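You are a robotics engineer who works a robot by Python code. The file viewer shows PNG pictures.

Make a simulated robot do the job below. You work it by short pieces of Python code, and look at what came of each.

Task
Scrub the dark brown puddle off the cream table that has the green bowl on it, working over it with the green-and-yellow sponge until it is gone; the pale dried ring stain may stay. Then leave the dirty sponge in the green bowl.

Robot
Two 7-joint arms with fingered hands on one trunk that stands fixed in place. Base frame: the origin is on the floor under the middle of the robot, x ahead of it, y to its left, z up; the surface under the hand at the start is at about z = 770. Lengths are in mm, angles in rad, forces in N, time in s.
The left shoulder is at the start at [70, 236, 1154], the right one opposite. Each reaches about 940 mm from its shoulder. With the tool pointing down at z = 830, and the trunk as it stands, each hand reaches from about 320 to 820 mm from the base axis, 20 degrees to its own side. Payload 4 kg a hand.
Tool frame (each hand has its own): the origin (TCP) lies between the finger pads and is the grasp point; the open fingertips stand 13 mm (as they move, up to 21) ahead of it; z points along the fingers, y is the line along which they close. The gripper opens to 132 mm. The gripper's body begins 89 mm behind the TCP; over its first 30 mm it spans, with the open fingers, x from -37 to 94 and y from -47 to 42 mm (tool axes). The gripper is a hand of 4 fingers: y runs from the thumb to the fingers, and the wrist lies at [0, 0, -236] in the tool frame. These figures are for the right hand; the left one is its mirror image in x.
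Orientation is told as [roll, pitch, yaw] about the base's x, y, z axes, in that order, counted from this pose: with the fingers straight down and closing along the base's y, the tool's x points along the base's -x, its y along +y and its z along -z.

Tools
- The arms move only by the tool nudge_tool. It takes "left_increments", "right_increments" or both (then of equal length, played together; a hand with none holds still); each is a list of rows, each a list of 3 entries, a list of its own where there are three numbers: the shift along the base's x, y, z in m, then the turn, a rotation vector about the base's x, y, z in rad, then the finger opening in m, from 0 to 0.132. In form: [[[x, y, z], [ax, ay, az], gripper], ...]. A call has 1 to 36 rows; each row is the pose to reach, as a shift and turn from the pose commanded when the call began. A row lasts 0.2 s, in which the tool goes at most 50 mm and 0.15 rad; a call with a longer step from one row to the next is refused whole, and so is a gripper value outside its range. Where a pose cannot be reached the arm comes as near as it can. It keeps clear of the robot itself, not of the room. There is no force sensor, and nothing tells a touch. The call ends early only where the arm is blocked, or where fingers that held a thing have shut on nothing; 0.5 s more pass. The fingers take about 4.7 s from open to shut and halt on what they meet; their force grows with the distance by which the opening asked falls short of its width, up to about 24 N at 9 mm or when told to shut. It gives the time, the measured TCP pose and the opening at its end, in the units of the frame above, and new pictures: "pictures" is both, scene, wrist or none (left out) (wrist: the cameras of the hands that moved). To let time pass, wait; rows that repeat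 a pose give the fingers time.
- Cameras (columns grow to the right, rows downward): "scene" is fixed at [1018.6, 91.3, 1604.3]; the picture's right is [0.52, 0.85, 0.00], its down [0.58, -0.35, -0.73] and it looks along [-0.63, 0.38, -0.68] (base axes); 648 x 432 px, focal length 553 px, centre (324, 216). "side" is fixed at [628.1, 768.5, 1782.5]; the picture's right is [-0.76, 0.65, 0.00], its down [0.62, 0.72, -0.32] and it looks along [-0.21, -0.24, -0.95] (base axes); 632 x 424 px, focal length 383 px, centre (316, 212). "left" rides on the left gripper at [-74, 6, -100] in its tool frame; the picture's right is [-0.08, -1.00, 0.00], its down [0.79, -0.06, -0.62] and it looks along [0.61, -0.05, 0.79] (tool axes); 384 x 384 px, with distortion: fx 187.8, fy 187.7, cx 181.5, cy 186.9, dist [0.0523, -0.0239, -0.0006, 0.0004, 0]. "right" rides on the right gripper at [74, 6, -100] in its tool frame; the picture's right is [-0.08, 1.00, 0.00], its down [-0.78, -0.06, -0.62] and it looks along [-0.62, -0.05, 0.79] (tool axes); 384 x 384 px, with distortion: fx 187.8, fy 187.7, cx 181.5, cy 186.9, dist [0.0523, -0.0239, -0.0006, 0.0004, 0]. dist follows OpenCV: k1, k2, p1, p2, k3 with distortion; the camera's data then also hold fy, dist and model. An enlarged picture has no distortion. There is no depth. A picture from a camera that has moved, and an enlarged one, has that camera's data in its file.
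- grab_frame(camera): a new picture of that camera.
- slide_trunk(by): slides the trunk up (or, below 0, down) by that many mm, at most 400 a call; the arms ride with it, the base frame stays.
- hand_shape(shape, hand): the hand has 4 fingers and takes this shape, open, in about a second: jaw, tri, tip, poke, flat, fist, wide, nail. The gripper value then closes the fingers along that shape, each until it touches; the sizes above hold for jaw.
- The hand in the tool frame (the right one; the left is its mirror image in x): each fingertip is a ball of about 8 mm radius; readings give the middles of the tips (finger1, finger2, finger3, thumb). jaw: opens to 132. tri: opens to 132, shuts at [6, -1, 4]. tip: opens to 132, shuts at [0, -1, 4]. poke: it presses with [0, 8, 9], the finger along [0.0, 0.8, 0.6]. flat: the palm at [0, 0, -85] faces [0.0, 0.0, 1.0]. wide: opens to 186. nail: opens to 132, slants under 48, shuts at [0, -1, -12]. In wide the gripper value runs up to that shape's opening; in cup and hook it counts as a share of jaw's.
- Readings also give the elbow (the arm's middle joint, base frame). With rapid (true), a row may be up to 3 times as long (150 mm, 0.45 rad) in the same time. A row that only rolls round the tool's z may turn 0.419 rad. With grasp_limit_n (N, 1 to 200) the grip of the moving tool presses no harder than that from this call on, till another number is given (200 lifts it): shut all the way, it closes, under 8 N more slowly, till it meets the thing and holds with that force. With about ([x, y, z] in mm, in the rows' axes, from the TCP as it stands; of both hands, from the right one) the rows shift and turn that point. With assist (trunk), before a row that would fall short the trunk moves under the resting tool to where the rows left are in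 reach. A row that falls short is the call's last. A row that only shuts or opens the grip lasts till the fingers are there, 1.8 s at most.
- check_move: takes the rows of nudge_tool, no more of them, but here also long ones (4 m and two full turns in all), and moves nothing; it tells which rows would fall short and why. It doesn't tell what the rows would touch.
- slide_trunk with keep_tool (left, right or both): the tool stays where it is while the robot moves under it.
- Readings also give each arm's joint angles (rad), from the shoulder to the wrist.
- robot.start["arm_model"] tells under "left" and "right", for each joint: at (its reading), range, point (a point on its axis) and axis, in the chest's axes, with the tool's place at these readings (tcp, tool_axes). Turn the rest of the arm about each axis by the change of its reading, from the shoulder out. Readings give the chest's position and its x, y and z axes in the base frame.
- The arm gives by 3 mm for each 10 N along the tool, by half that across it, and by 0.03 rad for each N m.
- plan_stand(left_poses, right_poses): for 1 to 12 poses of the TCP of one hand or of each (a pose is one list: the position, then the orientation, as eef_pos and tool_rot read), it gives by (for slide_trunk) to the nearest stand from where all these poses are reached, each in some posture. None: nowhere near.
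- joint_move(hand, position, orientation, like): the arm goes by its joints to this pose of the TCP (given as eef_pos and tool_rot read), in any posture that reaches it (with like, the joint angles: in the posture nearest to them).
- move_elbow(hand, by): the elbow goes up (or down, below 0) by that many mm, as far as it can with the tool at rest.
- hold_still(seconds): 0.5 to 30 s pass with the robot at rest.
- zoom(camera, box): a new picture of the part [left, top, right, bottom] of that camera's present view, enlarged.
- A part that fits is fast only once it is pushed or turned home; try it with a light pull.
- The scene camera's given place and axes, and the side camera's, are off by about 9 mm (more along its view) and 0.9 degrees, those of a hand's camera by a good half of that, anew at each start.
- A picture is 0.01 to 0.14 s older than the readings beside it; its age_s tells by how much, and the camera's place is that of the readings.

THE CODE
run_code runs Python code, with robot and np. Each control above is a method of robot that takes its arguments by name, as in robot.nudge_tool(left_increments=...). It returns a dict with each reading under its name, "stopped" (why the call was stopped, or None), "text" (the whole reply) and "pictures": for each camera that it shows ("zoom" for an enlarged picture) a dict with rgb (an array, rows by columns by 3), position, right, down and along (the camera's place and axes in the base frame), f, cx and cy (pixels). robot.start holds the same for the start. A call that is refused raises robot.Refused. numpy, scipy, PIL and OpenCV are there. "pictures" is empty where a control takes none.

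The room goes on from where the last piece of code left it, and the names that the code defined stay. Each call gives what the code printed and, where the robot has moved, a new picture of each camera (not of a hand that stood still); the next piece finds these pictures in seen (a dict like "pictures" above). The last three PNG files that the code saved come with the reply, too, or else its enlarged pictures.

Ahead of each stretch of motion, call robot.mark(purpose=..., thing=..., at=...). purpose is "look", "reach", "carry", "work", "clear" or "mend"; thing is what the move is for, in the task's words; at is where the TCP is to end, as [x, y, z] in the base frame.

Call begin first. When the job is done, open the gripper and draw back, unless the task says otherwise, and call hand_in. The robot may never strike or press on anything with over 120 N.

Request:
begin()

```text
The code runs in /workdir/runs/start0.
clock: 0.0
left_eef_pos: [168.4, 529.0, 1016.7]
left_tool_rot: [0.0, 0.0, -0.001]
left_width: 131.8
left_shape: jaw
left_fingertips: [[-23.2, 74.3, 4.8], [0.1, 74.2, 4.7], [23.0, 73.8, 4.6], [0.0, -75.9, 3.6]]
left_joint angles: [2.206, 0.077, 1.213, 2.346, 1.267, 0.63, -2.639]
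left_elbow: [341.9, 292.2, 1365.8]
right_eef_pos: [558.9, 43.0, 1123.4]
right_tool_rot: [-0.003, 0.002, 0.0]
right_width: 131.9
right_shape: jaw
right_fingertips: [[22.2, 73.8, 5.8], [0.5, 74.6, 4.8], [-22.6, 74.1, 5.2], [0.2, -75.5, 3.8]]
right_joint angles: [2.389, -0.222, -2.187, 0.99, -1.463, 1.082, 1.0]
right_elbow: [308.8, -132.6, 1384.6]
trunk travel left (down, up): [-633.0, 307.0]
chest position: [2.7, 2.7, 1154.3]
chest axes: [[1.0, 0.0004, -0.003], [-0.0004, 1.0, -0.0017], [0.003, 0.0017, 1.0]]
at 0 s; pictures: scene, right, left, side
```

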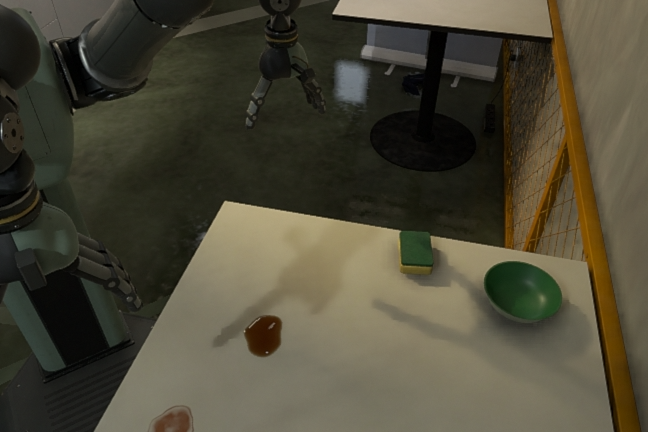

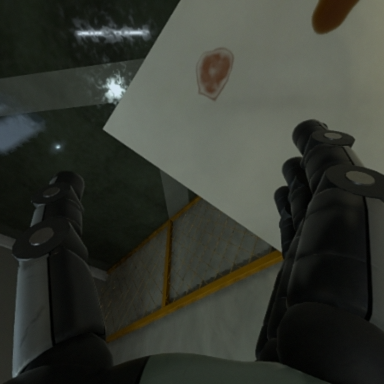

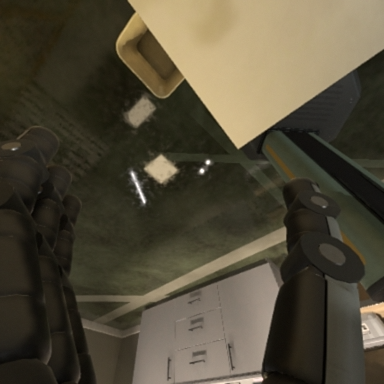

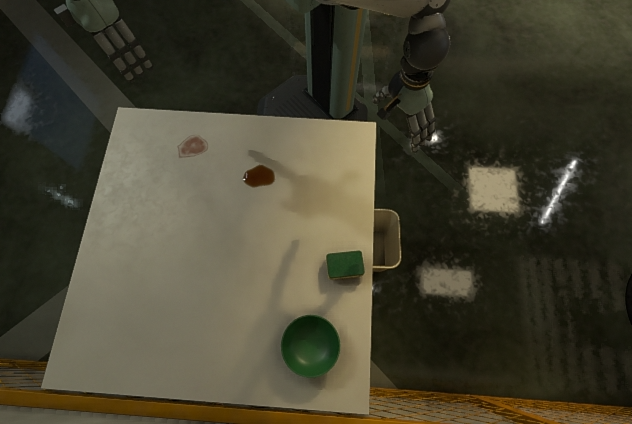

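```python
print(robot.start.keys())
P=robot.start['pictures']
for k,v in P.items():
    print(k,{a:(b if a!='rgb' else b.shape) for a,b in v.items()})
print(robot.start['arm_model'])
Z={}
Z['sc_sp']=robot.zoom(camera='scene',box=[376,215,466,295])['pictures']['zoom']
Z['si_sp']=robot.zoom(camera='side',box=[305,228,395,303])['pictures']['zoom']
Z['si_pu']=robot.zoom(camera='side',box=[160,115,300,215])['pictures']['zoom']
for k,v in Z.items():
    print(k,{a:(b if a!='rgb' else b.shape) for a,b in v.items()})
```

```text
dict_keys(['stopped', 'text', 'clock', 'left_eef_pos', 'left_tool_rot', 'left_width', 'left_shape', 'left_fingertips', 'left_joint angles', 'left_elbow', 'right_eef_pos', 'right_tool_rot', 'right_width', 'right_shape', 'right_fingertips', 'right_joint angles', 'right_elbow', 'trunk travel left (down, up)', 'chest position', 'chest axes', 'pictures', 'arm_model'])
scene {'position': array([1018.6,   91.3, 1604.3]), 'right': array([0.5212, 0.8534, 0.    ]), 'down': array([ 0.579 , -0.3536, -0.7347]), 'along': array([-0.627 ,  0.3829, -0.6784]), 'f': 552.7, 'cx': 324.0, 'cy': 216.0, 'age_s': 0.049, 'rgb': (432, 648, 3)}
right {'position': array([ 484.5,   49.4, 1224.7]), 'right': array([ 0.0763,  0.9971, -0.0014]), 'down': array([ 0.785 , -0.0593,  0.6167]), 'along': array([ 0.6147, -0.0481, -0.7873]), 'f': 187.8, 'cx': 181.5, 'cy': 186.9, 'fy': 187.7, 'dist': array([ 0.0523, -0.0239, -0.0006,  0.0004,  0.    ]), 'model': 'radial', 'age_s': 0.034, 'rgb': (384, 384, 3)}
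left {'position': array([ 241.5,  533.1, 1117. ]), 'right': array([ 7.860e-02, -9.969e-01,  1.000e-04]), 'down': array([-0.7836, -0.0618,  0.6181]), 'along': array([-0.6162, -0.0487, -0.7861]), 'f': 187.8, 'cx': 181.5, 'cy': 186.9, 'fy': 187.7, 'dist': array([ 0.0523, -0.0239, -0.0006,  0.0004,  0.    ]), 'model': 'radial', 'age_s': 0.045, 'rgb': (384, 384, 3)}
side {'position': array([ 628.1,  768.5, 1782.5]), 'right': array([-0.758 ,  0.6522,  0.    ]), 'down': array([ 0.6187,  0.7192, -0.3162]), 'along': array([-0.2062, -0.2397, -0.9487]), 'f': 383.1, 'cx': 316.0, 'cy': 212.0, 'age_s': 0.048, 'rgb': (424, 632, 3)}
{'left': {'at': [2.20575, 0.07662, 1.21248, 2.34537, 1.26763, 0.63006, -2.63946], 'range': [[-1.15192, 2.96706], [-0.40143, 2.56563], [-2.56563, 2.56563], [0.03491, 2.51327], [-1.46608, 1.46608], [-2.00713, 2.00713], [-3.00197, 3.00197]], 'point': [[66.5, 160.3, 0.8], [66.5, 233.5, 0.9], [150.0, 241.4, 62.8], [336.4, 289.1, 214.7], [138.2, 483.3, 165.1], [160.8, 524.0, 101.9], [161.0, 524.2, 46.9]], 'axis': [[0.0, -1.0, -0.0017], [-0.5955, -0.0014, 0.8033], [-0.801, -0.0755, -0.5939], [-0.5362, -0.3509, 0.7677], [-0.3861, -0.7068, -0.5928], [-0.8765, 0.4815, -0.0031], [-0.0049, -0.0023, 1.0]], 'slides': [False, False, False, False, False, False, False], 'tcp': [161.9, 524.6, -134.4], 'tool_axes': [[-1.0, 0.0002, -0.0049], [0.0002, 1.0, 0.0023], [0.0049, 0.0023, -1.0]]}, 'right': {'at': [2.38848, -0.22113, -2.18742, 0.99013, -1.46276, 1.08228, 1.00077], 'range': [[-1.15192, 2.96706], [-0.40143, 2.56563], [-2.56563, 2.56563], [0.03491, 2.51327], [-1.46608, 1.46608], [-2.00713, 2.00713], [-3.00197, 3.00197]], 'point': [[66.5, -164.2, 0.2], [66.5, -237.5, 0.1], [135.8, -214.7, 74.5], [307.0, -136.7, 231.7], [492.0, 75.5, 246.5], [550.5, 38.2, 209.9], [550.8, 38.3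, 154.9]], 'axis': [[0.0, -1.0, -0.0017], [0.7316, 0.0012, -0.6817], [0.6651, 0.2182, 0.7142], [-0.6834, 0.5634, 0.4643], [0.3909, -0.2548, 0.8845], [0.5394, 0.842, 0.0042], [0.0049, 0.0018, -1.0]], 'slides': [False, False, False, False, False, False, False], 'tcp': [551.7, 38.6, -26.4], 'tool_axes': [[-1.0, -0.0004, -0.0049], [-0.0004, 1.0, 0.0018], [0.0049, 0.0018, -1.0]]}}
sc_sp {'position': array([1018.6,   91.3, 1604.3]), 'right': array([0.5212, 0.8534, 0.    ]), 'down': array([ 0.579 , -0.3536, -0.7347]), 'along': array([-0.627 ,  0.3829, -0.6784]), 'f': 2984.6, 'cx': -199.8, 'cy': 5.4, 'age_s': 0.049, 'rgb': (432, 648, 3)}
si_sp {'position': array([ 628.1,  768.5, 1782.5]), 'right': array([-0.758 ,  0.6522,  0.    ]), 'down': array([ 0.6187,  0.7192, -0.3162]), 'along': array([-0.2062, -0.2397, -0.9487]), 'f': 2165.7, 'cx': 123.8, 'cy': -90.5, 'age_s': 0.048, 'rgb': (424, 632, 3)}
si_pu {'position': array([ 628.1,  768.5, 1782.5]), 'right': array([-0.758 ,  0.6522,  0.    ]), 'down': array([ 0.6187,  0.7192, -0.3162]), 'along': array([-0.2062, -0.2397, -0.9487]), 'f': 1624.3, 'cx': 680.6, 'cy': 411.3, 'age_s': 0.048, 'rgb': (424, 632, 3)}
at 0 s; pictures: 002_zoom.png, 003_zoom.png, 004_zoom.png
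```

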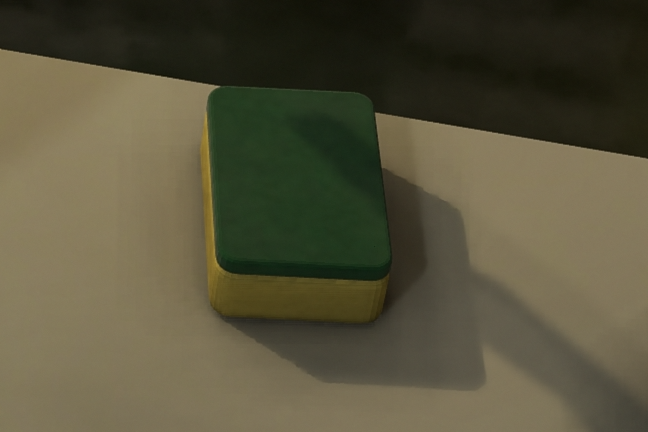

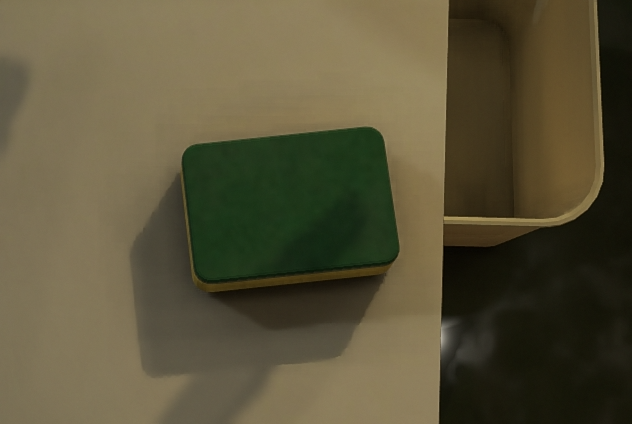

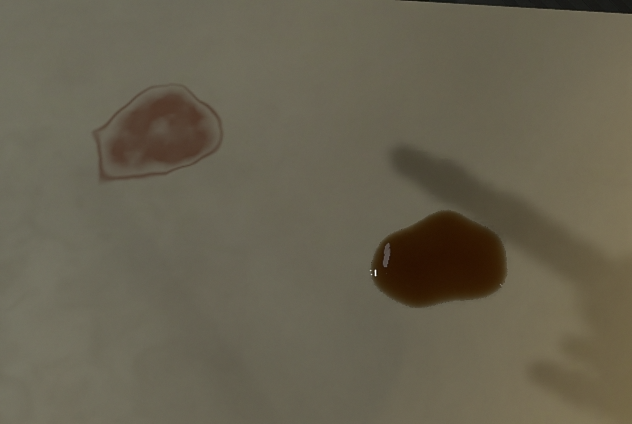

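```python
import cv2
from PIL import Image
def ray(c,u,v):
    if 'dist' in c:
        K=np.array([[c['f'],0,c['cx']],[0,c.get('fy',c['f']),c['cy']],[0,0,1]])
        x,y=cv2.undistortPoints(np.array([[[u,v]]],float),K,np.array(c['dist']))[0,0]
    else:
        x=(u-c['cx'])/c['f'];y=(v-c['cy'])/c['f']
    d=np.array(c['along'])+x*np.array(c['right'])+y*np.array(c['down'])
    return np.array(c['position'],float),d/np.linalg.norm(d)
def onz(c,u,v,z):
    o,d=ray(c,u,v);return o+d*(z-o[2])/d[2]
def tri(*obs):
    A=np.zeros((3,3));b=np.zeros(3);R=[ray(*o) for o in obs]
    for o,d in R:
        M=np.eye(3)-np.outer(d,d);A+=M;b+=M@o
    p=np.linalg.solve(A,b)
    return p.round(1),[round(float(np.linalg.norm(np.cross(p-o,d))),1) for o,d in R]
def proj(c,p):
    q=np.array(p,float)-c['position'];q=np.array([q@c['right'],q@c['down'],q@c['along']])
    if 'dist' in c:
        K=np.array([[c['f'],0,c['cx']],[0,c.get('fy',c['f']),c['cy']],[0,0,1]])
        return cv2.projectPoints(q[None],np.zeros(3),np.zeros(3),K,np.array(c['dist']))[0][0,0]
    return np.array([c['cx']+c['f']*q[0]/q[2],c['cy']+c['f']*q[1]/q[2]])
np.set_printoptions(suppress=True,precision=3)
sc,si,L,R=P['scene'],P['side'],P['left'],P['right']
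print('corner',tri((sc,225,201),(si,376,122)),tri((sc,225,201),(si,376,122),(L,237,149)))
print('corner2',tri((sc,587,262),(si,369,413)))
print('corner3',tri((R,103,129),(si,118,107)))
print('puddle',tri((sc,263.5,335),(si,259,176)))
print('ring',tri((R,214,72),(si,192,146)))
a,b=Z['sc_sp'],Z['si_sp']
for n,u,v in [('1',(206,85),(381,124)),('2',(372,92),(401,260)),('3',(392,269),(196,283)),('4',(216,262),(179,146))]:
    print(n,tri((a,*u),(b,*v)))
print('bottom',tri((a,379,323),(b,199,294)))
for nm,box,cam in [('sc_bowl',[470,245,580,335],'scene'),('si_bowl',[265,305,355,385],'side'),('sc_pu',[210,300,315,370],'scene')]:
    Z[nm]=robot.zoom(camera=cam,box=box)['pictures']['zoom']
```

```text
corner (array([ 68.9, 403.6, 750.1]), [4.2, 4.2]) (array([ 68.2, 402.8, 750.8]), [2.9, 5.5, 2.6])
corner2 (array([636.9, 978.8, 742.8]), [4.4, 4.4])
corner3 (array([ 649.9, -164.4,  747.3]), [3.6, 3.6])
puddle (array([453.7, 311.2, 751.6]), [5.3, 5.3])
ring (array([549. , 111.9, 759.8]), [2.1, 2.1])
1 (array([383.2, 672.5, 778. ]), [4.7, 4.7])
2 (array([420.3, 726.1, 778.1]), [4.4, 4.4])
3 (array([498.9, 671.7, 779.2]), [5.2, 5.2])
4 (array([462.4, 617.9, 779.3]), [5.4, 5.4])
bottom (array([496.8, 673.3, 745.8]), [5.5, 5.5])
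at 0 s; pictures: 005_zoom.png, 006_zoom.png, 007_zoom.png
```

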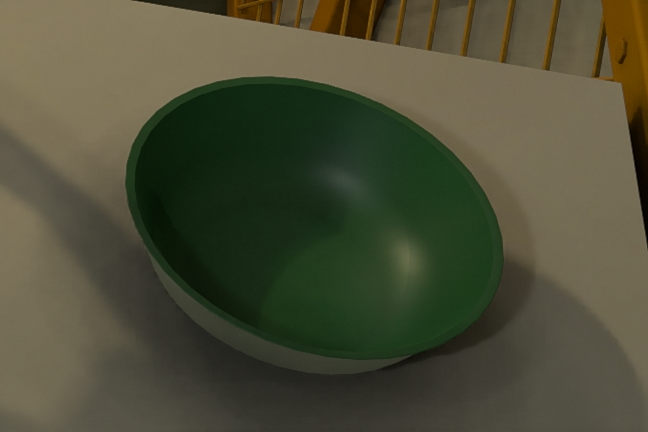

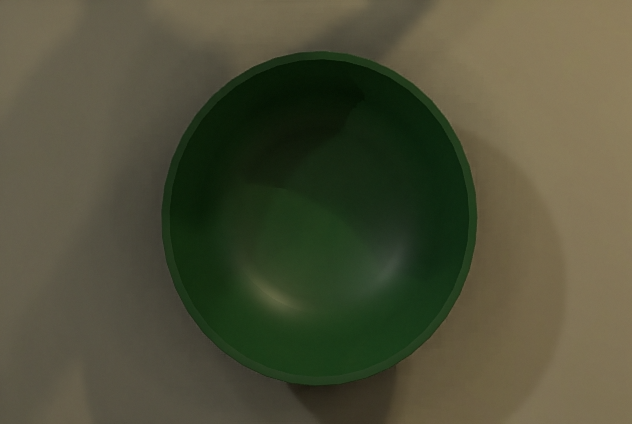

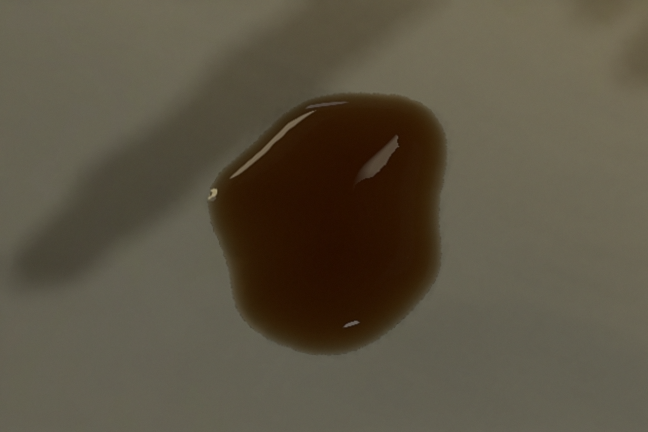

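```python
from scipy.spatial.transform import Rotation as Rot
R0=np.diag([-1.,1,-1])
def Rtool(rpy): return Rot.from_euler('xyz',rpy).as_matrix()@R0
def tips(r,h): return np.array(r[h+'_eef_pos'])+np.array(r[h+'_fingertips'])@Rtool(r[h+'_tool_rot']).T
S=robot.start
def show(c,pts,name,gain=1.0):
    im=np.clip((c['rgb']/255.)**(1/gain)*255,0,255).astype(np.uint8).copy()
    for p in pts:
        u=proj(c,p); cv2.drawMarker(im,(int(round(u[0])),int(round(u[1]))),(255,0,0),cv2.MARKER_CROSS,8,1)
    Image.fromarray(im).save(name); return im
ims=[]
for nm,cam,box,h in [('sc_L','scene',[230,60,350,140],'left'),('sc_R','scene',[50,240,170,320],'right'),('si_L','side',[355,80,475,160],'left'),('si_R','side',[60,10,180,90],'right')]:
    Z[nm]=robot.zoom(camera=cam,box=box)['pictures']['zoom']
    ims.append(show(Z[nm],tips(S,h),'t.png',1.8)[:424,:632])
    print(nm,[proj(Z[nm],p).round(1) for p in tips(S,h)])
Image.fromarray(np.vstack([np.hstack(ims[:2]),np.hstack(ims[2:])])).save('t.png')
```

```text
sc_L [array([523.4, 242. ]), array([491., 214.]), array([459.3, 187.3]), array([133.7, 325.2])]
sc_R [array([413.4, 194.2]), array([446.7, 256.4]), array([479. , 332.9]), array([-330. ,  569.6])]
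si_L [array([317.5, 356.2]), array([355.7, 324.2]), array([392.3, 292.7]), array([114.6,  95.9])]
si_R [array([457.8, 276.8]), array([411.4, 305.8]), array([361.3, 337.5]), array([213.1,  75.7])]
at 0 s; pictures: t.png
```

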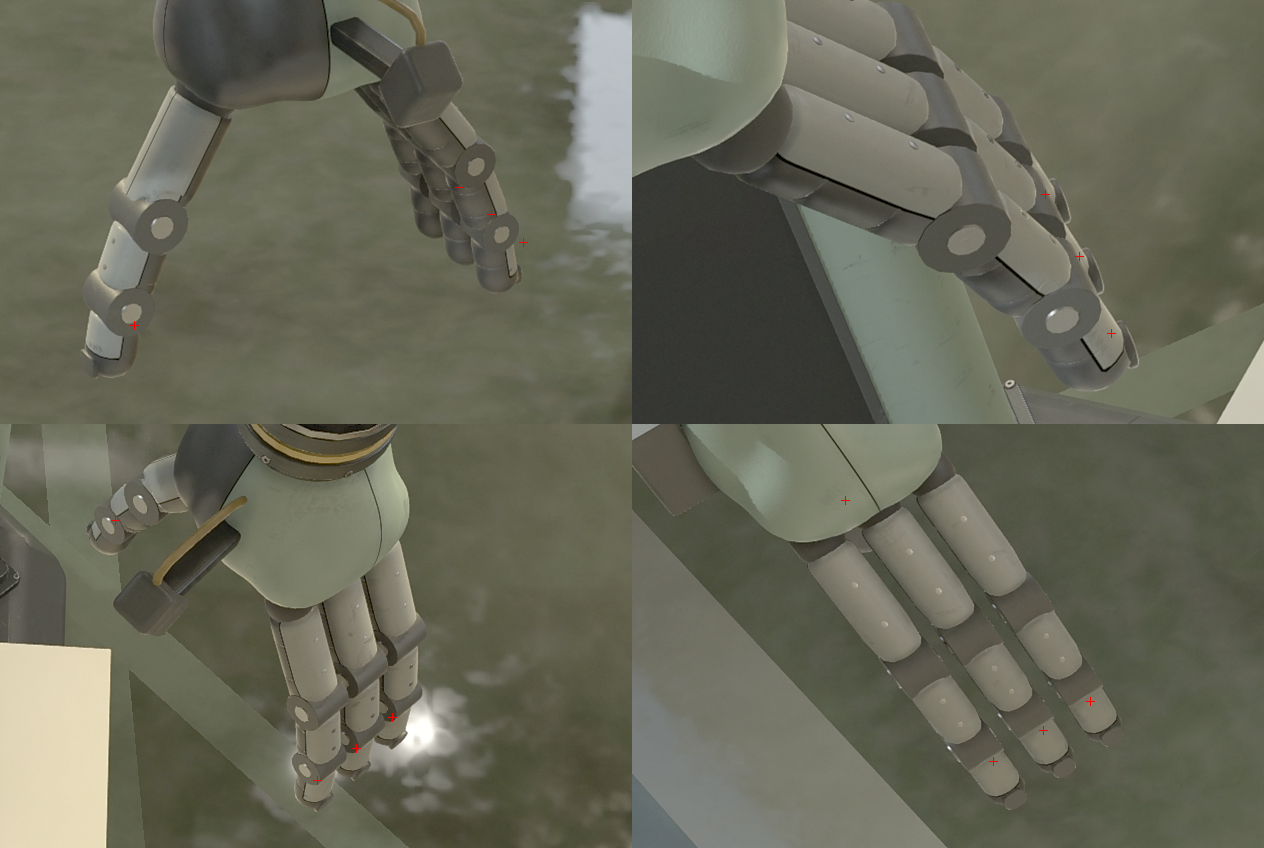

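```python
ims=[]
for nm,cam,c in [('c1sc','scene',(225,201)),('c1si','side',(376,122)),('c1L','left',(237,149)),('c2sc','scene',(587,262)),('c2si','side',(369,400)),('c3R','right',(103,129)),('c3si','side',(118,107)),('c4si','side',(42,388)),('ringR','right',(214,75)),('ringsc','scene',(172,405))]:
    hw=(36,24) if cam in('scene','side') else (32,32)
    box=[c[0]-hw[0],c[1]-hw[1],c[0]+hw[0],c[1]+hw[1]]
    Z[nm]=robot.zoom(camera=cam,box=box)['pictures']['zoom']
    im=np.zeros((432,648,3),np.uint8);a=Z[nm]['rgb'];im[:a.shape[0],:a.shape[1]]=a;ims.append(im)
    print(nm,a.shape,Z[nm]['f'],Z[nm]['cx'],Z[nm]['cy'])
Image.fromarray(np.vstack([np.hstack(ims[:2]),np.hstack(ims[2:4])])).save('t1.png')
Image.fromarray(np.vstack([np.hstack(ims[4:6]),np.hstack(ims[6:8])])).save('t2.png')
Image.fromarray(np.hstack(ims[8:10])).save('t3.png')
```

```text
c1sc (432, 648, 3) 4974.3 1215.0 351.0
c1si (424, 632, 3) 3362.7 -210.7 1002.0
c1L (384, 384, 3) 1133.4 -139.7 418.8
c2sc (432, 648, 3) 4974.3 -2043.0 -198.0
c2si (424, 632, 3) 3362.7 -149.2 -1436.9
c3R (384, 384, 3) 1141.1 662.2 538.9
c3si (424, 632, 3) 3362.7 2054.0 1133.7
c4si (424, 632, 3) 3362.7 2721.1 -1332.9
ringR (384, 384, 3) 1141.1 -2.7 858.9
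ringsc (432, 648, 3) 4974.3 1692.0 -1485.0
at 0 s; pictures: t1.png, t2.png, t3.png
```

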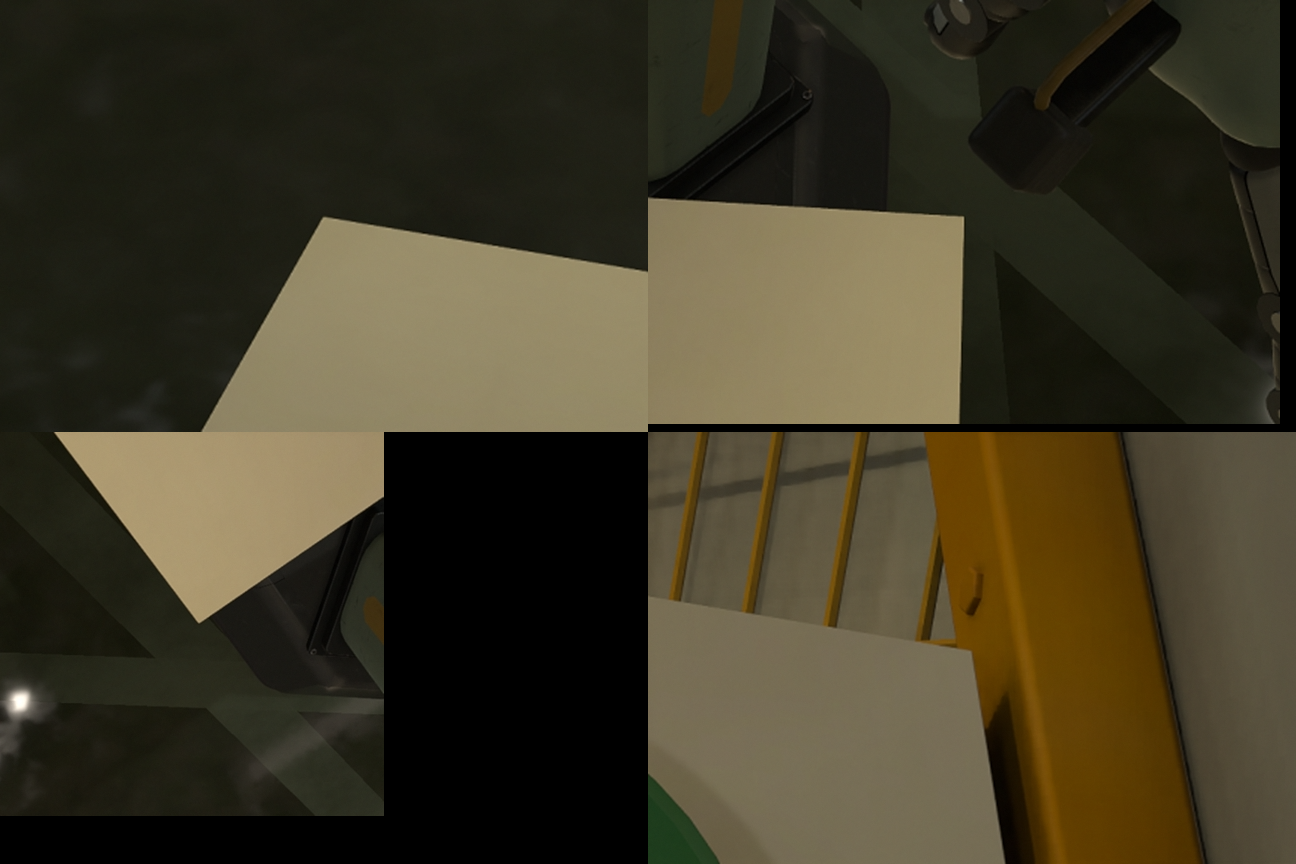

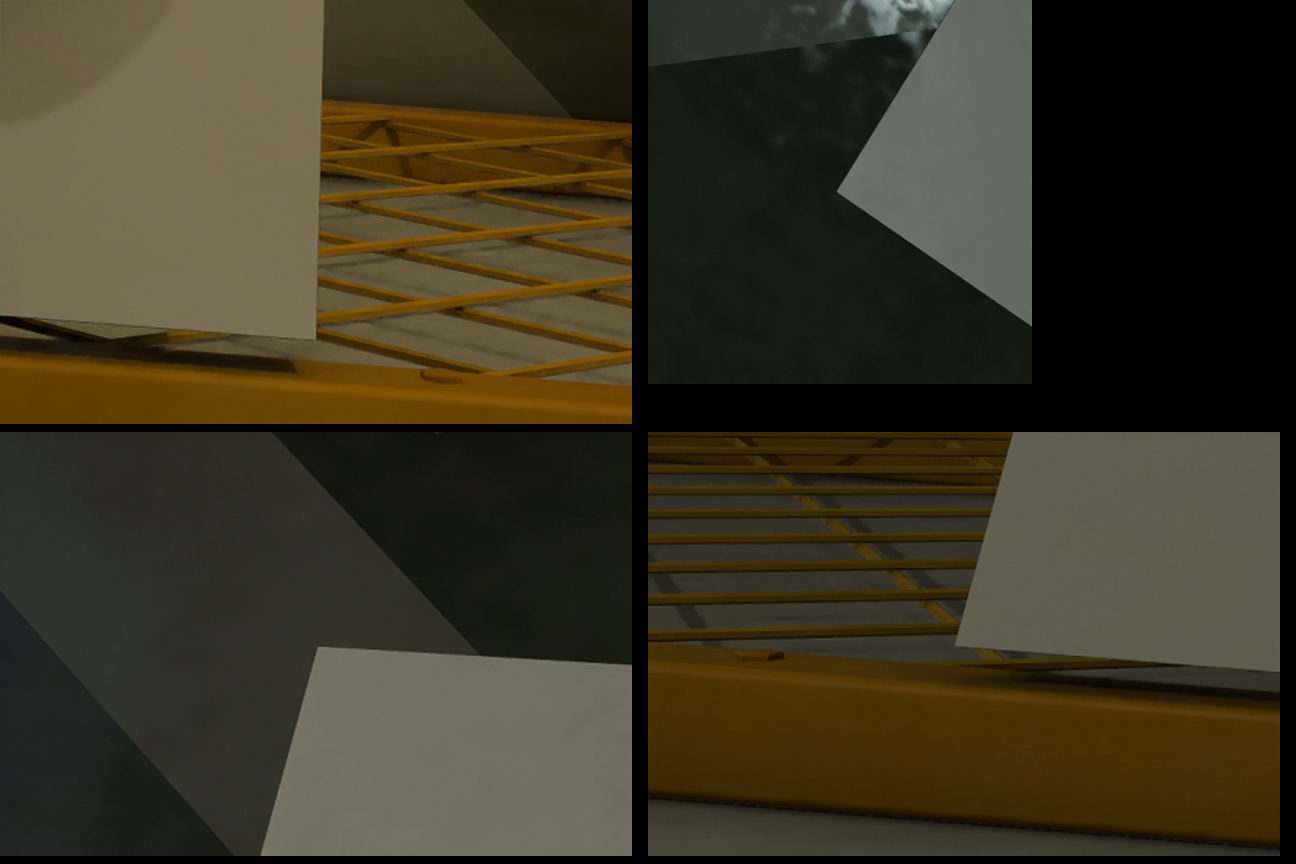

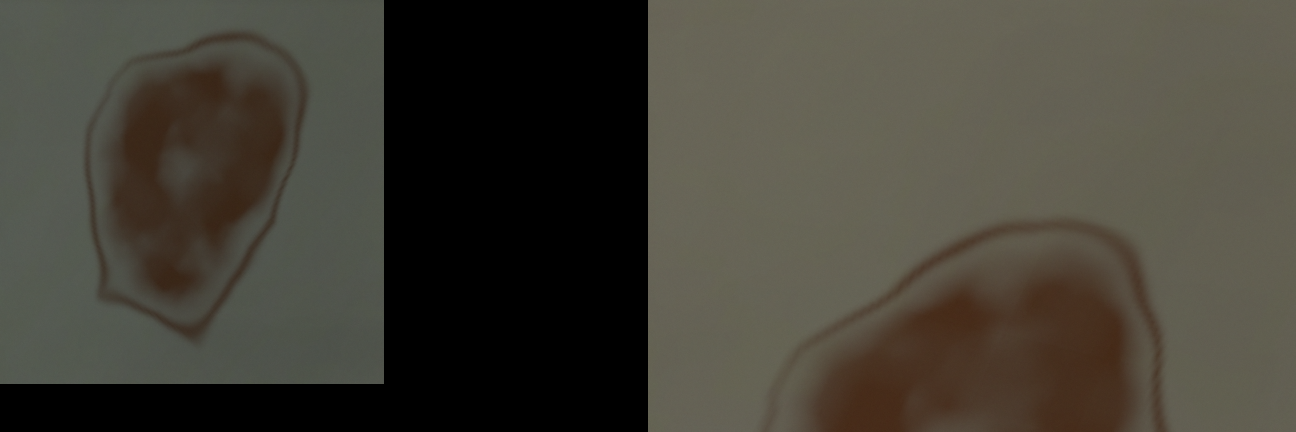

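```python
from scipy.optimize import least_squares
CAMS=['scene','side','left','right']
def corr(c,x):
    M=np.array([c['right'],c['down'],c['along']]).T
    M2=M@Rot.from_rotvec(x[3:]).as_matrix()
    d=dict(c);d['position']=np.array(c['position'])+M@x[:3];d['right'],d['down'],d['along']=M2.T
    return d
known=[]
for nm,cam,h,uv in [('sc_L','scene','left',[(497,273),(461,246),(430,219),(113,355)]),('sc_R','scene','right',[None,None,(460,356),None]),('si_L','side','left',[(312,366),(352,336),(391,306),(108,112)]),('si_R','side','right',[(468,298),(421,329),(371,361),None])]:
    for p,u in zip(tips(S,h),uv):
        if u: known.append((cam,Z[nm],p,u))
obs={ # name:(level,[(cam,pic,uv)])
'c1':('T',[('scene',Z['c1sc'],(324,217)),('side',Z['c1si'],(316,217)),('left',Z['c1L'],(199,191))]),
'c2':('T',[('scene',Z['c2sc'],(323,219)),('side',Z['c2si'],(316,339))]),
'c3':('T',[('right',Z['c3R'],(189,192)),('side',Z['c3si'],(318,215))]),
'c4':('T',[('side',Z['c4si'],(308,213))]),
'r1':('T',[('right',Z['ringR'],(102,295)),('side',Z['si_pu'],(95,133))]),
'r2':('T',[('right',Z['ringR'],(197,337)),('side',Z['si_pu'],(101,179))]),
's1':('S',[('scene',Z['sc_sp'],(206,85)),('side',Z['si_sp'],(381,124))]),
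's2':('S',[('scene',Z['sc_sp'],(372,92)),('side',Z['si_sp'],(401,260))]),
's3':('S',[('scene',Z['sc_sp'],(392,269)),('side',Z['si_sp'],(196,283))]),
's4':('S',[('scene',Z['sc_sp'],(216,262)),('side',Z['si_sp'],(179,146))]),
}
def pmask(c):
    a=c['rgb'].astype(float);m=(a[...,2]<0.35*a[...,0])&(a[...,1]<0.85*a[...,0])
    m=cv2.morphologyEx(m.astype(np.uint8),cv2.MORPH_CLOSE,np.ones((9,9)))
    cs,_=cv2.findContours(m,cv2.RETR_EXTERNAL,cv2.CHAIN_APPROX_NONE);return max(cs,key=cv2.contourArea)[:,0]
def cen(cn):
    M=cv2.moments(cn);return (M['m10']/M['m00'],M['m01']/M['m00'])
obs['pu']=('T',[('scene',Z['sc_pu'],cen(pmask(Z['sc_pu']))),('side',Z['si_pu'],cen(pmask(Z['si_pu'])))])
print([o[2] for o in obs['pu'][1]])
def BA():
    names=list(obs)
    x0=np.r_[np.zeros(24),750,780,np.concatenate([onz(obs[n][1][0][1],*obs[n][1][0][2],750)[:2] for n in names])]
    def unpack(x):
        C={k:x[6*i:6*i+6] for i,k in enumerate(CAMS)}
        pts={n:np.r_[x[26+2*i:28+2*i],x[24] if obs[n][0]=='T' else x[25]] for i,n in enumerate(names)}
        return C,pts
    def err(c,p,u):
        return (proj(c,p)-u)/c['f']*((p-c['position'])@c['along'])
    def res(x):
        C,pts=unpack(x);r=[]
        for k in CAMS:
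            s=1 if k in('scene','side') else .55
            r+=list(C[k]/(s*np.array([4.5,4.5,8,.009,.009,.009])))
        for cam,c,p,u in known: r+=list(err(corr(c,C[cam]),p,u)/1.5)
        for n in names:
            for cam,c,u in obs[n][1]: r+=list(err(corr(c,C[cam]),pts[n],u)/(0.6 if obs[n][0]=='T' else 1.0))
        r+=list((pts['c1']+pts['c4']-pts['c2']-pts['c3'])[:2]/.3)
        r.append((np.linalg.norm(pts['c1']-pts['c4'])-np.linalg.norm(pts['c2']-pts['c3']))/.3)
        return np.array(r)
    s=least_squares(res,x0,x_scale='jac');C,pts=unpack(s.x)
    sd=np.sqrt(np.diag(np.linalg.inv(s.jac.T@s.jac)))
    print('cost',s.cost,'max',abs(s.fun).max(),'sd z',sd[24:26]);
    for k in C:print(k,C[k])
    for i,n in enumerate(pts):print(n,pts[n].round(1),sd[26+2*i:28+2*i].round(1))
    return C,pts
C,pts=BA()
print(np.linalg.norm(pts['c1']-pts['c2']),np.linalg.norm(pts['c1']-pts['c3']))
```

```text
[(333.4584476078534, 218.684159078047), (439.79791532470574, 260.8272335109601)]
cost 10.753126090848392 max 1.1544704203746414 sd z [1.659 1.67 ]
scene [-0.703 -2.636 -6.15   0.007  0.01  -0.006]
side [ 1.657 -0.75  -7.702  0.004 -0.003  0.005]
left [-1.803 -2.073  0.345  0.003 -0.003 -0.001]
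right [ 0.474 -1.268  4.492  0.001  0.001  0.001]
c1 [ 79.8 410.4 771.5] [1.3 0.9]
c2 [643.6 974.7 771.5] [1.2 1.5]
c3 [ 644.3 -153.6  771.5] [1.5 1.8]
c4 [1208.1  410.7  771.5] [1.9 1.7]
r1 [581.8  80.7 771.5] [1.1 1.3]
r2 [598.8 114.4 771.5] [1.1 1.3]
s1 [391.5 673.9 803.5] [1.1 1.1]
s2 [428.1 726.6 803.5] [1.1 1.2]
s3 [505.1 672.8 803.5] [1.1 1.1]
s4 [469.  619.9 803.5] [1.1 1.1]
pu [459.3 317.7 771.5] [0.9 0.8]
797.6984954859084 797.9927762089204
at 0 s; pictures: none, as the robot has not moved
```

```python
ZT=771.0
def cc(c,cam): return corr(c,C[cam])
def gmask(c):
    a=c['rgb'].astype(float);m=(a[...,1]>1.25*a[...,0])
    m=cv2.morphologyEx(m.astype(np.uint8),cv2.MORPH_CLOSE,np.ones((5,5)))
    cs,_=cv2.findContours(m,cv2.RETR_EXTERNAL,cv2.CHAIN_APPROX_NONE);return max(cs,key=cv2.contourArea)[:,0]
def circ(p):
    A=np.c_[2*p[:,:2],np.ones(len(p))];s=np.linalg.lstsq(A,(p[:,:2]**2).sum(1),rcond=None)[0];r=np.sqrt(s[2]+s[0]**2+s[1]**2);return s[:2].round(1),round(r,1),round(np.std(np.linalg.norm(p[:,:2]-s[:2],axis=1)),2)
for z in [810,820,830,840,850]:
    print(z,[circ(np.array([onz(cc(Z[n],cam),u,v,z) for u,v in gmask(Z[n])[::5]])) for n,cam in[('sc_bowl','scene'),('si_bowl','side')]])
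pud=np.array([onz(cc(Z['si_pu'],'side'),u,v,ZT) for u,v in pmask(Z['si_pu'])[::6]])
print(pud.min(0),pud.max(0),cv2.minAreaRect(pud[:,:2].astype(np.float32)))
sp=np.array([onz(cc(Z['si_sp'],'side'),u,v,802) for u,v in gmask(Z['si_sp'])[::3]])
print(cv2.minAreaRect(sp[:,:2].astype(np.float32)))
a=robot.zoom(camera='scene',box=[0,0,400,266])['pictures']['zoom'];show(a,[],'t1.png',1.8)
a=robot.zoom(camera='scene',box=[220,0,360,140])['pictures']['zoom'];show(a,[],'t2.png',1.8)
a=robot.zoom(camera='side',box=[290,0,510,160])['pictures']['zoom'];show(a,[],'t3.png',1.8)
```

```text
810 [(array([643.6, 772.2]), np.float64(71.6), np.float64(0.17)), (array([647.1, 766.2]), np.float64(71.6), np.float64(0.16))]
820 [(array([648.3, 763.7]), np.float64(70.8), np.float64(0.16)), (array([646.9, 766.2]), np.float64(70.9), np.float64(0.15))]
830 [(array([653. , 755.1]), np.float64(69.9), np.float64(0.16)), (array([646.7, 766.3]), np.float64(70.1), np.float64(0.15))]
840 [(array([657.7, 746.6]), np.float64(69.0), np.float64(0.16)), (array([646.5, 766.3]), np.float64(69.4), np.float64(0.15))]
850 [(array([662.4, 738.1]), np.float64(68.1), np.float64(0.16)), (array([646.3, 766.4]), np.float64(68.7), np.float64(0.15))]
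[419.735 281.329 771.   ] [500.523 356.857 771.   ] ((458.0633239746094, 314.23565673828125), (64.75381469726562, 86.22789001464844), 59.28102111816406)
((448.6950378417969, 673.6519165039062), (64.09781646728516, 93.90961456298828), 55.01443862915039)
at 0 s; pictures: t1.png, t2.png, t3.png
```

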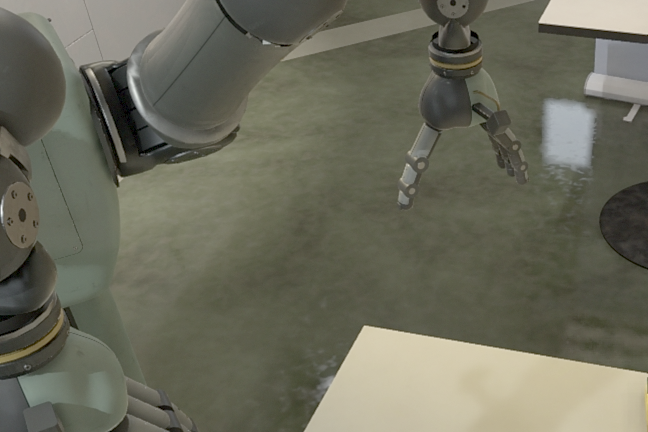

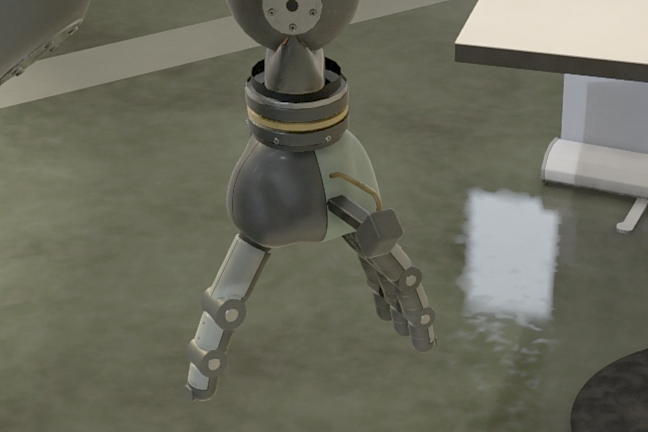

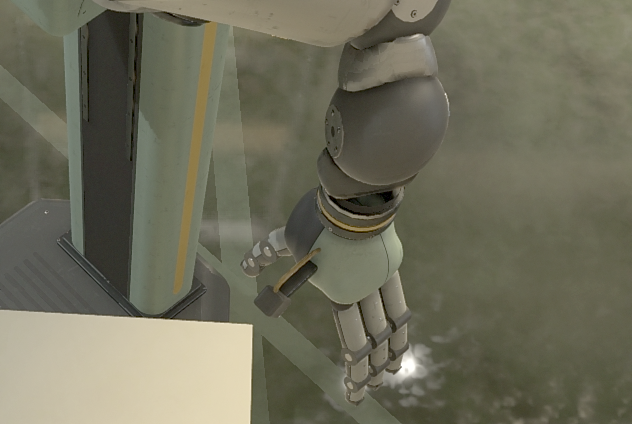

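```python
SP=np.array([448.6,673.5]);YAW=np.radians(-35);BW=np.array([647,766.]);PU=np.array([459.,316.5])
p0=np.array(S['left_eef_pos'])
def row(p,Rm,g,pc,Rc): return [list((np.array(p,float)-pc)/1000),list((Rm*Rc.inv()).as_rotvec()),g/1000]
Rg=Rot.from_euler('z',YAW);I=Rot.identity()
base=[row([*SP,880],Rg,95,p0,I),row([*SP,800],Rg,95,p0,I),row([*SP,860],Rg,64,p0,I),row([*PU,840],Rg,64,p0,I),row([*PU,800],Rg,64,p0,I),row([*(PU-[50,60]),800],Rg,64,p0,I),row([*(PU+[50,60]),800],Rg,64,p0,I),row([*PU,880],Rg,64,p0,I)]
print(robot.check_move(left_increments=base)['text'])
dirb=np.radians(42.6);ax=np.array([np.sin(dirb),-np.cos(dirb),0])
for lean in [0,10,15,20,25,30]:
    Rb=Rot.from_rotvec(ax*np.radians(lean))*Rg
    print(lean,Rb.apply([0,0,-1]),robot.check_move(left_increments=base+[row([*BW,880],Rb,64,p0,I),row([*BW,825],Rb,64,p0,I)])['text'])
    print(robot.plan_stand(left_poses=[[*BW,825,*Rb.as_euler('xyz')]])['text'])
```

```text
left hand would fall short: row 6, 7, 8 (row 6: the arm would meet the robot's body; short by 68.0 mm and 0.0 rad; another posture of the arm reaches the last pose; with assist the robot looks for a place from which the rows are in reach)
left fingertips at the last pose, as now bent (base frame): [[519.0, 362.0, 876.0], [500.0, 375.0, 876.0], [481.0, 388.0, 876.0], [414.0, 252.0, 877.0]]
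0 [ 0.  0. -1.] left hand would fall short: row 6, 7, 8, 9, 10 (row 6: the arm would meet the robot's body; short by 68.0 mm and 0.0 rad; no clear posture reaches the last pose from here; with assist the robot looks for a place from which the rows are in reach)
left fingertips at the last pose, as now bent (base frame): [[707.0, 811.0, 821.0], [688.0, 825.0, 821.0], [669.0, 838.0, 821.0], [602.0, 702.0, 822.0]]
by: None
10 [ 0.128  0.118 -0.985] left hand would fall short: row 6, 7, 8, 9, 10 (row 6: the arm would meet the robot's body; short by 68.0 mm and 0.0 rad; no clear posture reaches the last pose from here; it does with the tool turned by [0.419, -0.297, 0.017] rad about the base axes; with assist the robot looks for a place from which the rows are in reach)
left fingertips at the last pose, as now bent (base frame): [[707.0, 811.0, 834.0], [688.0, 824.0, 833.0], [669.0, 838.0, 833.0], [603.0, 703.0, 809.0]]
by: None
15 [ 0.191  0.175 -0.966] left hand would fall short: row 6, 7, 8, 9, 10 (row 6: the arm would meet the robot's body; short by 68.0 mm and 0.0 rad; no clear posture reaches the last pose from here; it does with the tool turned by [0.419, -0.297, 0.035] rad about the base axes; with assist the robot looks for a place from which the rows are in reach)
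left fingertips at the last pose, as now bent (base frame): [[706.0, 810.0, 841.0], [687.0, 824.0, 840.0], [668.0, 837.0, 838.0], [605.0, 704.0, 803.0]]
by: None
20 [ 0.252  0.232 -0.94 ] left hand would fall short: row 6, 7, 8, 9, 10 (row 6: the arm would meet the robot's body; short by 68.0 mm and 0.0 rad; another posture of the arm reaches the last pose; with assist the robot looks for a place from which the rows are in reach)
left fingertips at the last pose, as now bent (base frame): [[705.0, 809.0, 847.0], [686.0, 823.0, 846.0], [667.0, 836.0, 844.0], [606.0, 706.0, 797.0]]
by: None
25 [ 0.311  0.286 -0.906] left hand would fall short: row 6, 7, 8 (row 6: the arm would meet the robot's body; short by 68.0 mm and 0.0 rad; another posture of the arm reaches the last pose; with assist the robot looks for a place from which the rows are in reach)
left fingertips at the last pose, as now bent (base frame): [[703.0, 808.0, 854.0], [685.0, 821.0, 852.0], [666.0, 835.0, 850.0], [608.0, 708.0, 791.0]]
by: None
30 [ 0.368  0.338 -0.866] left hand would fall short: row 6, 7, 8 (row 6: the arm would meet the robot's body; short by 68.0 mm and 0.0 rad; another posture of the arm reaches the last pose; with assist the robot looks for a place from which the rows are in reach)
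left fingertips at the last pose, as now bent (base frame): [[701.0, 806.0, 860.0], [683.0, 820.0, 858.0], [664.0, 833.0, 855.0], [611.0, 710.0, 785.0]]
by: -100.0
at 0 s; pictures: scene, side
```

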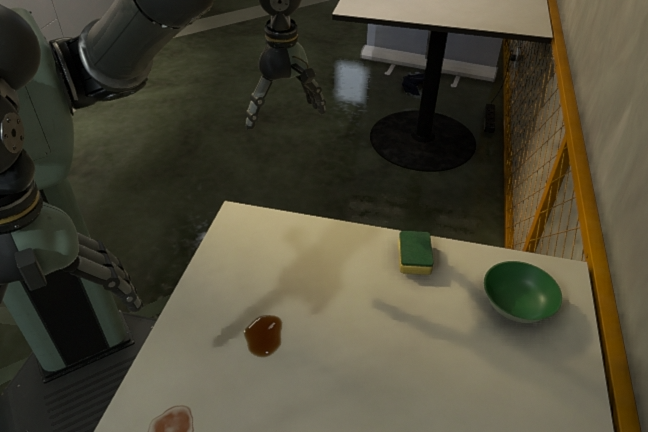

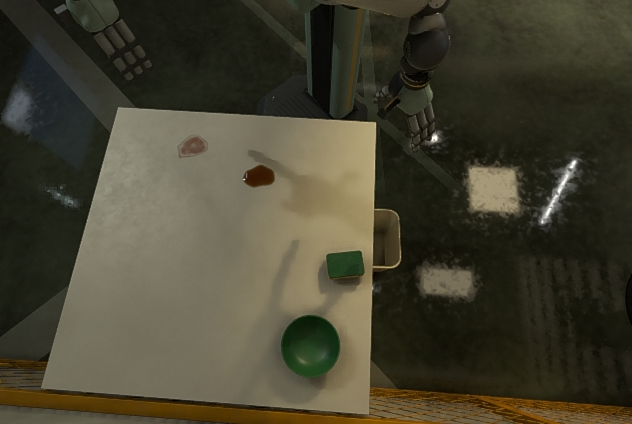

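```python
AM=S['arm_model']['left'];CH=np.array(S['chest position']);CA=np.array(S['chest axes']).T
def fk(q,dz=0):
    Rm=np.eye(3);t=np.zeros(3);J=[]
    for i in range(7):
        a=np.array(AM['axis'][i]);p=np.array(AM['point'][i]);J.append(Rm@p+t)
        Ri=Rot.from_rotvec(a*(q[i]-AM['at'][i])).as_matrix()
        t=Rm@(p-Ri@p)+t;Rm=Rm@Ri
    f=lambda p:CA@p+CH+[0,0,dz]
    return f(Rm@np.array(AM['tcp'])+t),CA@Rm@np.array(AM['tool_axes']).T,[f(j) for j in J]
lo,hi=np.array(AM['range']).T
def ik(p,Rb,q0,dz=0,w=.3):
    Rt=Rb.as_matrix()@R0
    def r(q):
        a,b,_=fk(q,dz);return np.r_[a-p,300*Rot.from_matrix(b@Rt.T).as_rotvec(),w*(q-q0)]
    s=least_squares(r,np.clip(q0,lo+.011,hi-.011),bounds=(lo+.01,hi-.01));return s.x,np.linalg.norm(s.fun[:6])
q=np.array(AM['at']);pp=p0;Rp=I
for p,Rb in [([*SP,880],Rg),([*SP,800],Rg),([*PU,840],Rg),([*PU,800],Rg),([*(PU-[50,60]),800],Rg),([*BW,825],Rot.from_rotvec(ax*np.radians(22))*Rg)]:
    for t in np.linspace(0,1,8)[1:]:
        q,e=ik(pp+(np.array(p)-pp)*t,Rot.from_rotvec((Rb*Rp.inv()).as_rotvec()*t)*Rp,q)
    pp=np.array(p);Rp=Rb
    J=fk(q)[2];print(pp,q,round(e,1),J[3].round(),J[4].round())
ul=np.array([np.cos(YAW),np.sin(YAW)]);us=np.array([-np.sin(YAW),np.cos(YAW)])
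for a,b in [(0,-20),(0,-40),(0,-60),(0,60),(-30,0),(-60,0),(30,0),(60,0),(-20,-40),(20,-40)]:
    t=robot.check_move(left_increments=base[:5]+[row([*(PU+a*ul+b*us),800],Rg,64,p0,I)])['text'].split('\n')[0]
    print(a,b,(PU+a*ul+b*us).round(),t)
```

```text
[448.6 673.5 880. ] [ 1.957  0.416  1.935  1.213  1.194  0.51  -2.272] 0.0 [ 357.  404. 1259.] [ 410.  670. 1185.]
[448.6 673.5 800. ] [ 1.805  0.451  2.041  1.174  1.108  0.409 -2.282] 0.0 [ 365.  413. 1210.] [ 417.  670. 1108.]
[459.  316.5 840. ] [ 2.218 -0.391  2.448  2.073  0.793  0.267 -2.13 ] 0.0 [ 346.  122. 1333.] [ 438.  317. 1152.]
[459.  316.5 800. ] [ 2.124 -0.368  2.475  2.041  0.757  0.188 -2.121] 0.0 [ 364.  129. 1307.] [ 444.  317. 1113.]
[409.  256.5 800. ] [ 2.194 -0.391  2.556  2.211  0.762  0.106 -2.174] 29.1 [ 351.  120. 1325.] [ 404.  299. 1113.]
[647. 766. 825.] [ 1.587  0.711  2.556  0.326  0.672  0.67  -2.196] 10.4 [ 321.  476. 1133.] [ 509.  681. 1086.]
0 -20 [448. 300.] left hand would fall short: row 6 (row 6: the arm would meet the robot's body; short by 10.0 mm and 0.0 rad; another posture of the arm reaches the last pose; with assist the robot looks for a place from which the rows are in reach)
0 -40 [436. 284.] left hand would fall short: row 6 (row 6: the arm would meet the robot's body; short by 30.0 mm and 0.0 rad; another posture of the arm reaches the last pose; with assist the robot looks for a place from which the rows are in reach)
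0 -60 [425. 267.] left hand would fall short: row 6 (row 6: the arm would meet the robot's body; short by 50.0 mm and 0.0 rad; another posture of the arm reaches the last pose; with assist the robot looks for a place from which the rows are in reach)
0 60 [493. 366.] every row is in reach
-30 0 [434. 334.] every row is in reach
-60 0 [410. 351.] every row is in reach
30 0 [484. 299.] left hand would fall short: row 6 (row 6: the arm would meet the robot's body; short by 6.0 mm and 0.0 rad; another posture of the arm reaches the last pose; with assist the robot looks for a place from which the rows are in reach)
60 0 [508. 282.] left hand would fall short: row 6 (row 6: the arm would meet the robot's body; short by 36.0 mm and 0.0 rad; another posture of the arm reaches the last pose; with assist the robot looks for a place from which the rows are in reach)
-20 -40 [420. 295.] left hand would fall short: row 6 (row 6: the arm would meet the robot's body; short by 29.0 mm and 0.0 rad; another posture of the arm reaches the last pose; with assist the robot looks for a place from which the rows are in reach)
20 -40 [452. 272.] left hand would fall short: row 6 (row 6: the arm would meet the robot's body; short by 37.0 mm and 0.0 rad; another posture of the arm reaches the last pose; with assist the robot looks for a place from which the rows are in reach)
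at 0 s; pictures: scene, side
```

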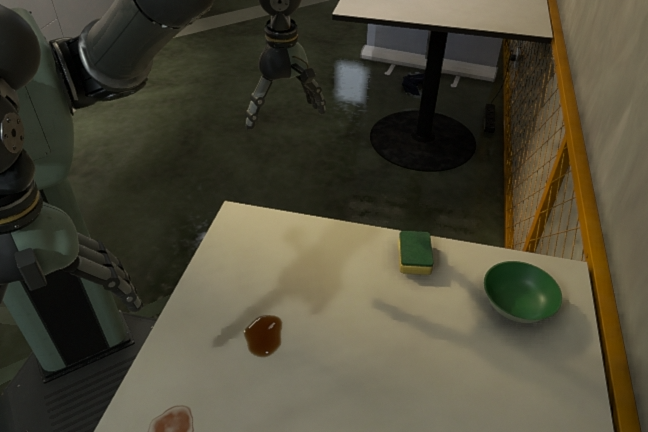

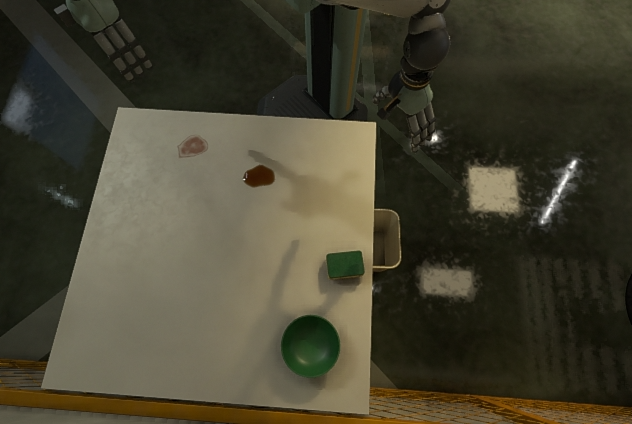

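```python
rng=np.random.default_rng(0)
def family(p,Rb,n=60,dz=0):
    out=[]
    for k in range(n):
        q,e=ik(np.array(p,float),Rb,rng.uniform(lo,hi),dz,w=.05)
        if e<1: out.append(q)
    out.sort(key=lambda q:(q[2]))
    for q in out: print(q.round(2),fk(q,dz)[2][3].round())
    return out
print('puddle');F1=family([*PU,800],Rg,40)
print('sponge');F2=family([*SP,860],Rg,40)
test=base[:5]+[row([*(PU-60*us),800],Rg,64,p0,I),row([*(PU+60*ul),800],Rg,64,p0,I)]
for d in [[0,-.1,0],[0,-.2,0],[-.05,-.35,0]]:
    print(d,robot.check_move(left_increments=test,right_increments=[[d,[0,0,0],.132]]*len(test))['text'].split('\n')[0])
```

```text
puddle
[ 1.62  1.04 -1.77  1.97 -1.42 -0.04 -2.83] [ 271.  521. 1159.]
[ 1.56  1.05 -1.69  1.97 -1.46 -0.05 -2.84] [ 269.  522. 1148.]
[-0.83  2.56  0.26  2.05 -0.6   0.22 -2.6 ] [ 306.  422. 1332.]
[-1.1   2.22  0.79  2.01 -1.1   0.09 -2.75] [ 282.  499. 1239.]
[ 2.1  -0.39  2.44  2.04  0.8   0.18 -2.11] [ 365.  123. 1301.]
[ 2.17 -0.31  2.56  2.05  0.66  0.21 -2.15] [ 361.  148. 1323.]
[ 2.17 -0.31  2.56  2.05  0.66  0.21 -2.15] [ 361.  148. 1323.]
[ 2.17 -0.31  2.56  2.05  0.66  0.21 -2.15] [ 361.  148. 1323.]
[ 2.17 -0.31  2.56  2.05  0.66  0.21 -2.15] [ 361.  148. 1323.]
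[ 2.17 -0.31  2.56  2.05  0.66  0.21 -2.15] [ 361.  148. 1323.]
sponge
[ 2.07  1.27 -2.26  1.1  -1.46  0.22  2.32] [ 188.  561. 1198.]
[ 2.07  1.27 -2.26  1.1  -1.46  0.22  2.32] [ 188.  561. 1198.]
[ 2.07  1.27 -2.26  1.1  -1.46  0.22  2.32] [ 188.  561. 1198.]
[ 2.07  1.27 -2.26  1.1  -1.46  0.22  2.32] [ 188.  561. 1198.]
[ 2.07  1.27 -2.26  1.1  -1.46  0.22  2.32] [ 188.  561. 1198.]
[ 2.07  1.27 -2.26  1.1  -1.46  0.22  2.32] [ 188.  561. 1198.]
[ 2.07  1.27 -2.26  1.1  -1.46  0.22  2.32] [ 188.  561. 1198.]
[ 2.07  1.27 -2.26  1.1  -1.46  0.22  2.32] [ 188.  561. 1198.]
[-0.84  2.56 -0.72  1.38  0.3   0.77 -2.84] [ 292.  446. 1322.]
[-0.84  2.56 -0.72  1.38  0.3   0.77 -2.84] [ 292.  446. 1322.]
[-0.84  2.56 -0.72  1.38  0.3   0.77 -2.84] [ 292.  446. 1322.]
[-0.84  2.56 -0.72  1.38  0.3   0.77 -2.84] [ 292.  446. 1322.]
[-0.79  2.51 -0.65  1.39  0.14  0.78 -2.95] [ 279.  456. 1326.]
[-0.78  2.51 -0.63  1.39  0.11  0.78 -2.96] [ 277.  457. 1327.]
[-0.78  2.5  -0.63  1.39  0.11  0.78 -2.97] [ 276.  458. 1327.]
[-0.68  2.35 -0.39  1.37 -0.39  0.76  2.99] [ 239.  493. 1319.]
[-0.68  2.35 -0.39  1.37 -0.39  0.76  2.99] [ 239.  493. 1319.]
[-0.68  2.35 -0.39  1.37 -0.39  0.76  2.99] [ 239.  493. 1319.]
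[-0.67  2.12 -0.01  1.28 -0.94  0.61  2.64] [ 206.  532. 1278.]
[-0.69  2.07  0.1   1.25 -1.05  0.56  2.56] [ 201.  540. 1264.]
[ 1.8   0.4   1.82  1.14  1.35  0.33 -2.17] [ 370.  401. 1218.]
[ 2.01  0.44  2.06  1.26  1.02  0.57 -2.38] [ 349.  410. 1268.]
[0, -0.1, 0] left hand would fall short: row 6, 7 (row 6: the arm would meet the robot's body; short by 50.0 mm and 0.0 rad; another posture of the arm reaches the last pose; with assist the robot looks for a place from which the rows are in reach)
[0, -0.2, 0] left hand would fall short: row 6, 7 (row 6: the arm would meet the robot's body; short by 50.0 mm and 0.0 rad; another posture of the arm reaches the last pose; with assist the robot looks for a place from which the rows are in reach)
[-0.05, -0.35, 0] left hand would fall short: row 6, 7 (row 6: the arm would meet the robot's body; short by 50.0 mm and 0.0 rad; another posture of the arm reaches the last pose; with assist the robot looks for a place from which the rows are in reach)
at 0 s; pictures: scene, side
```

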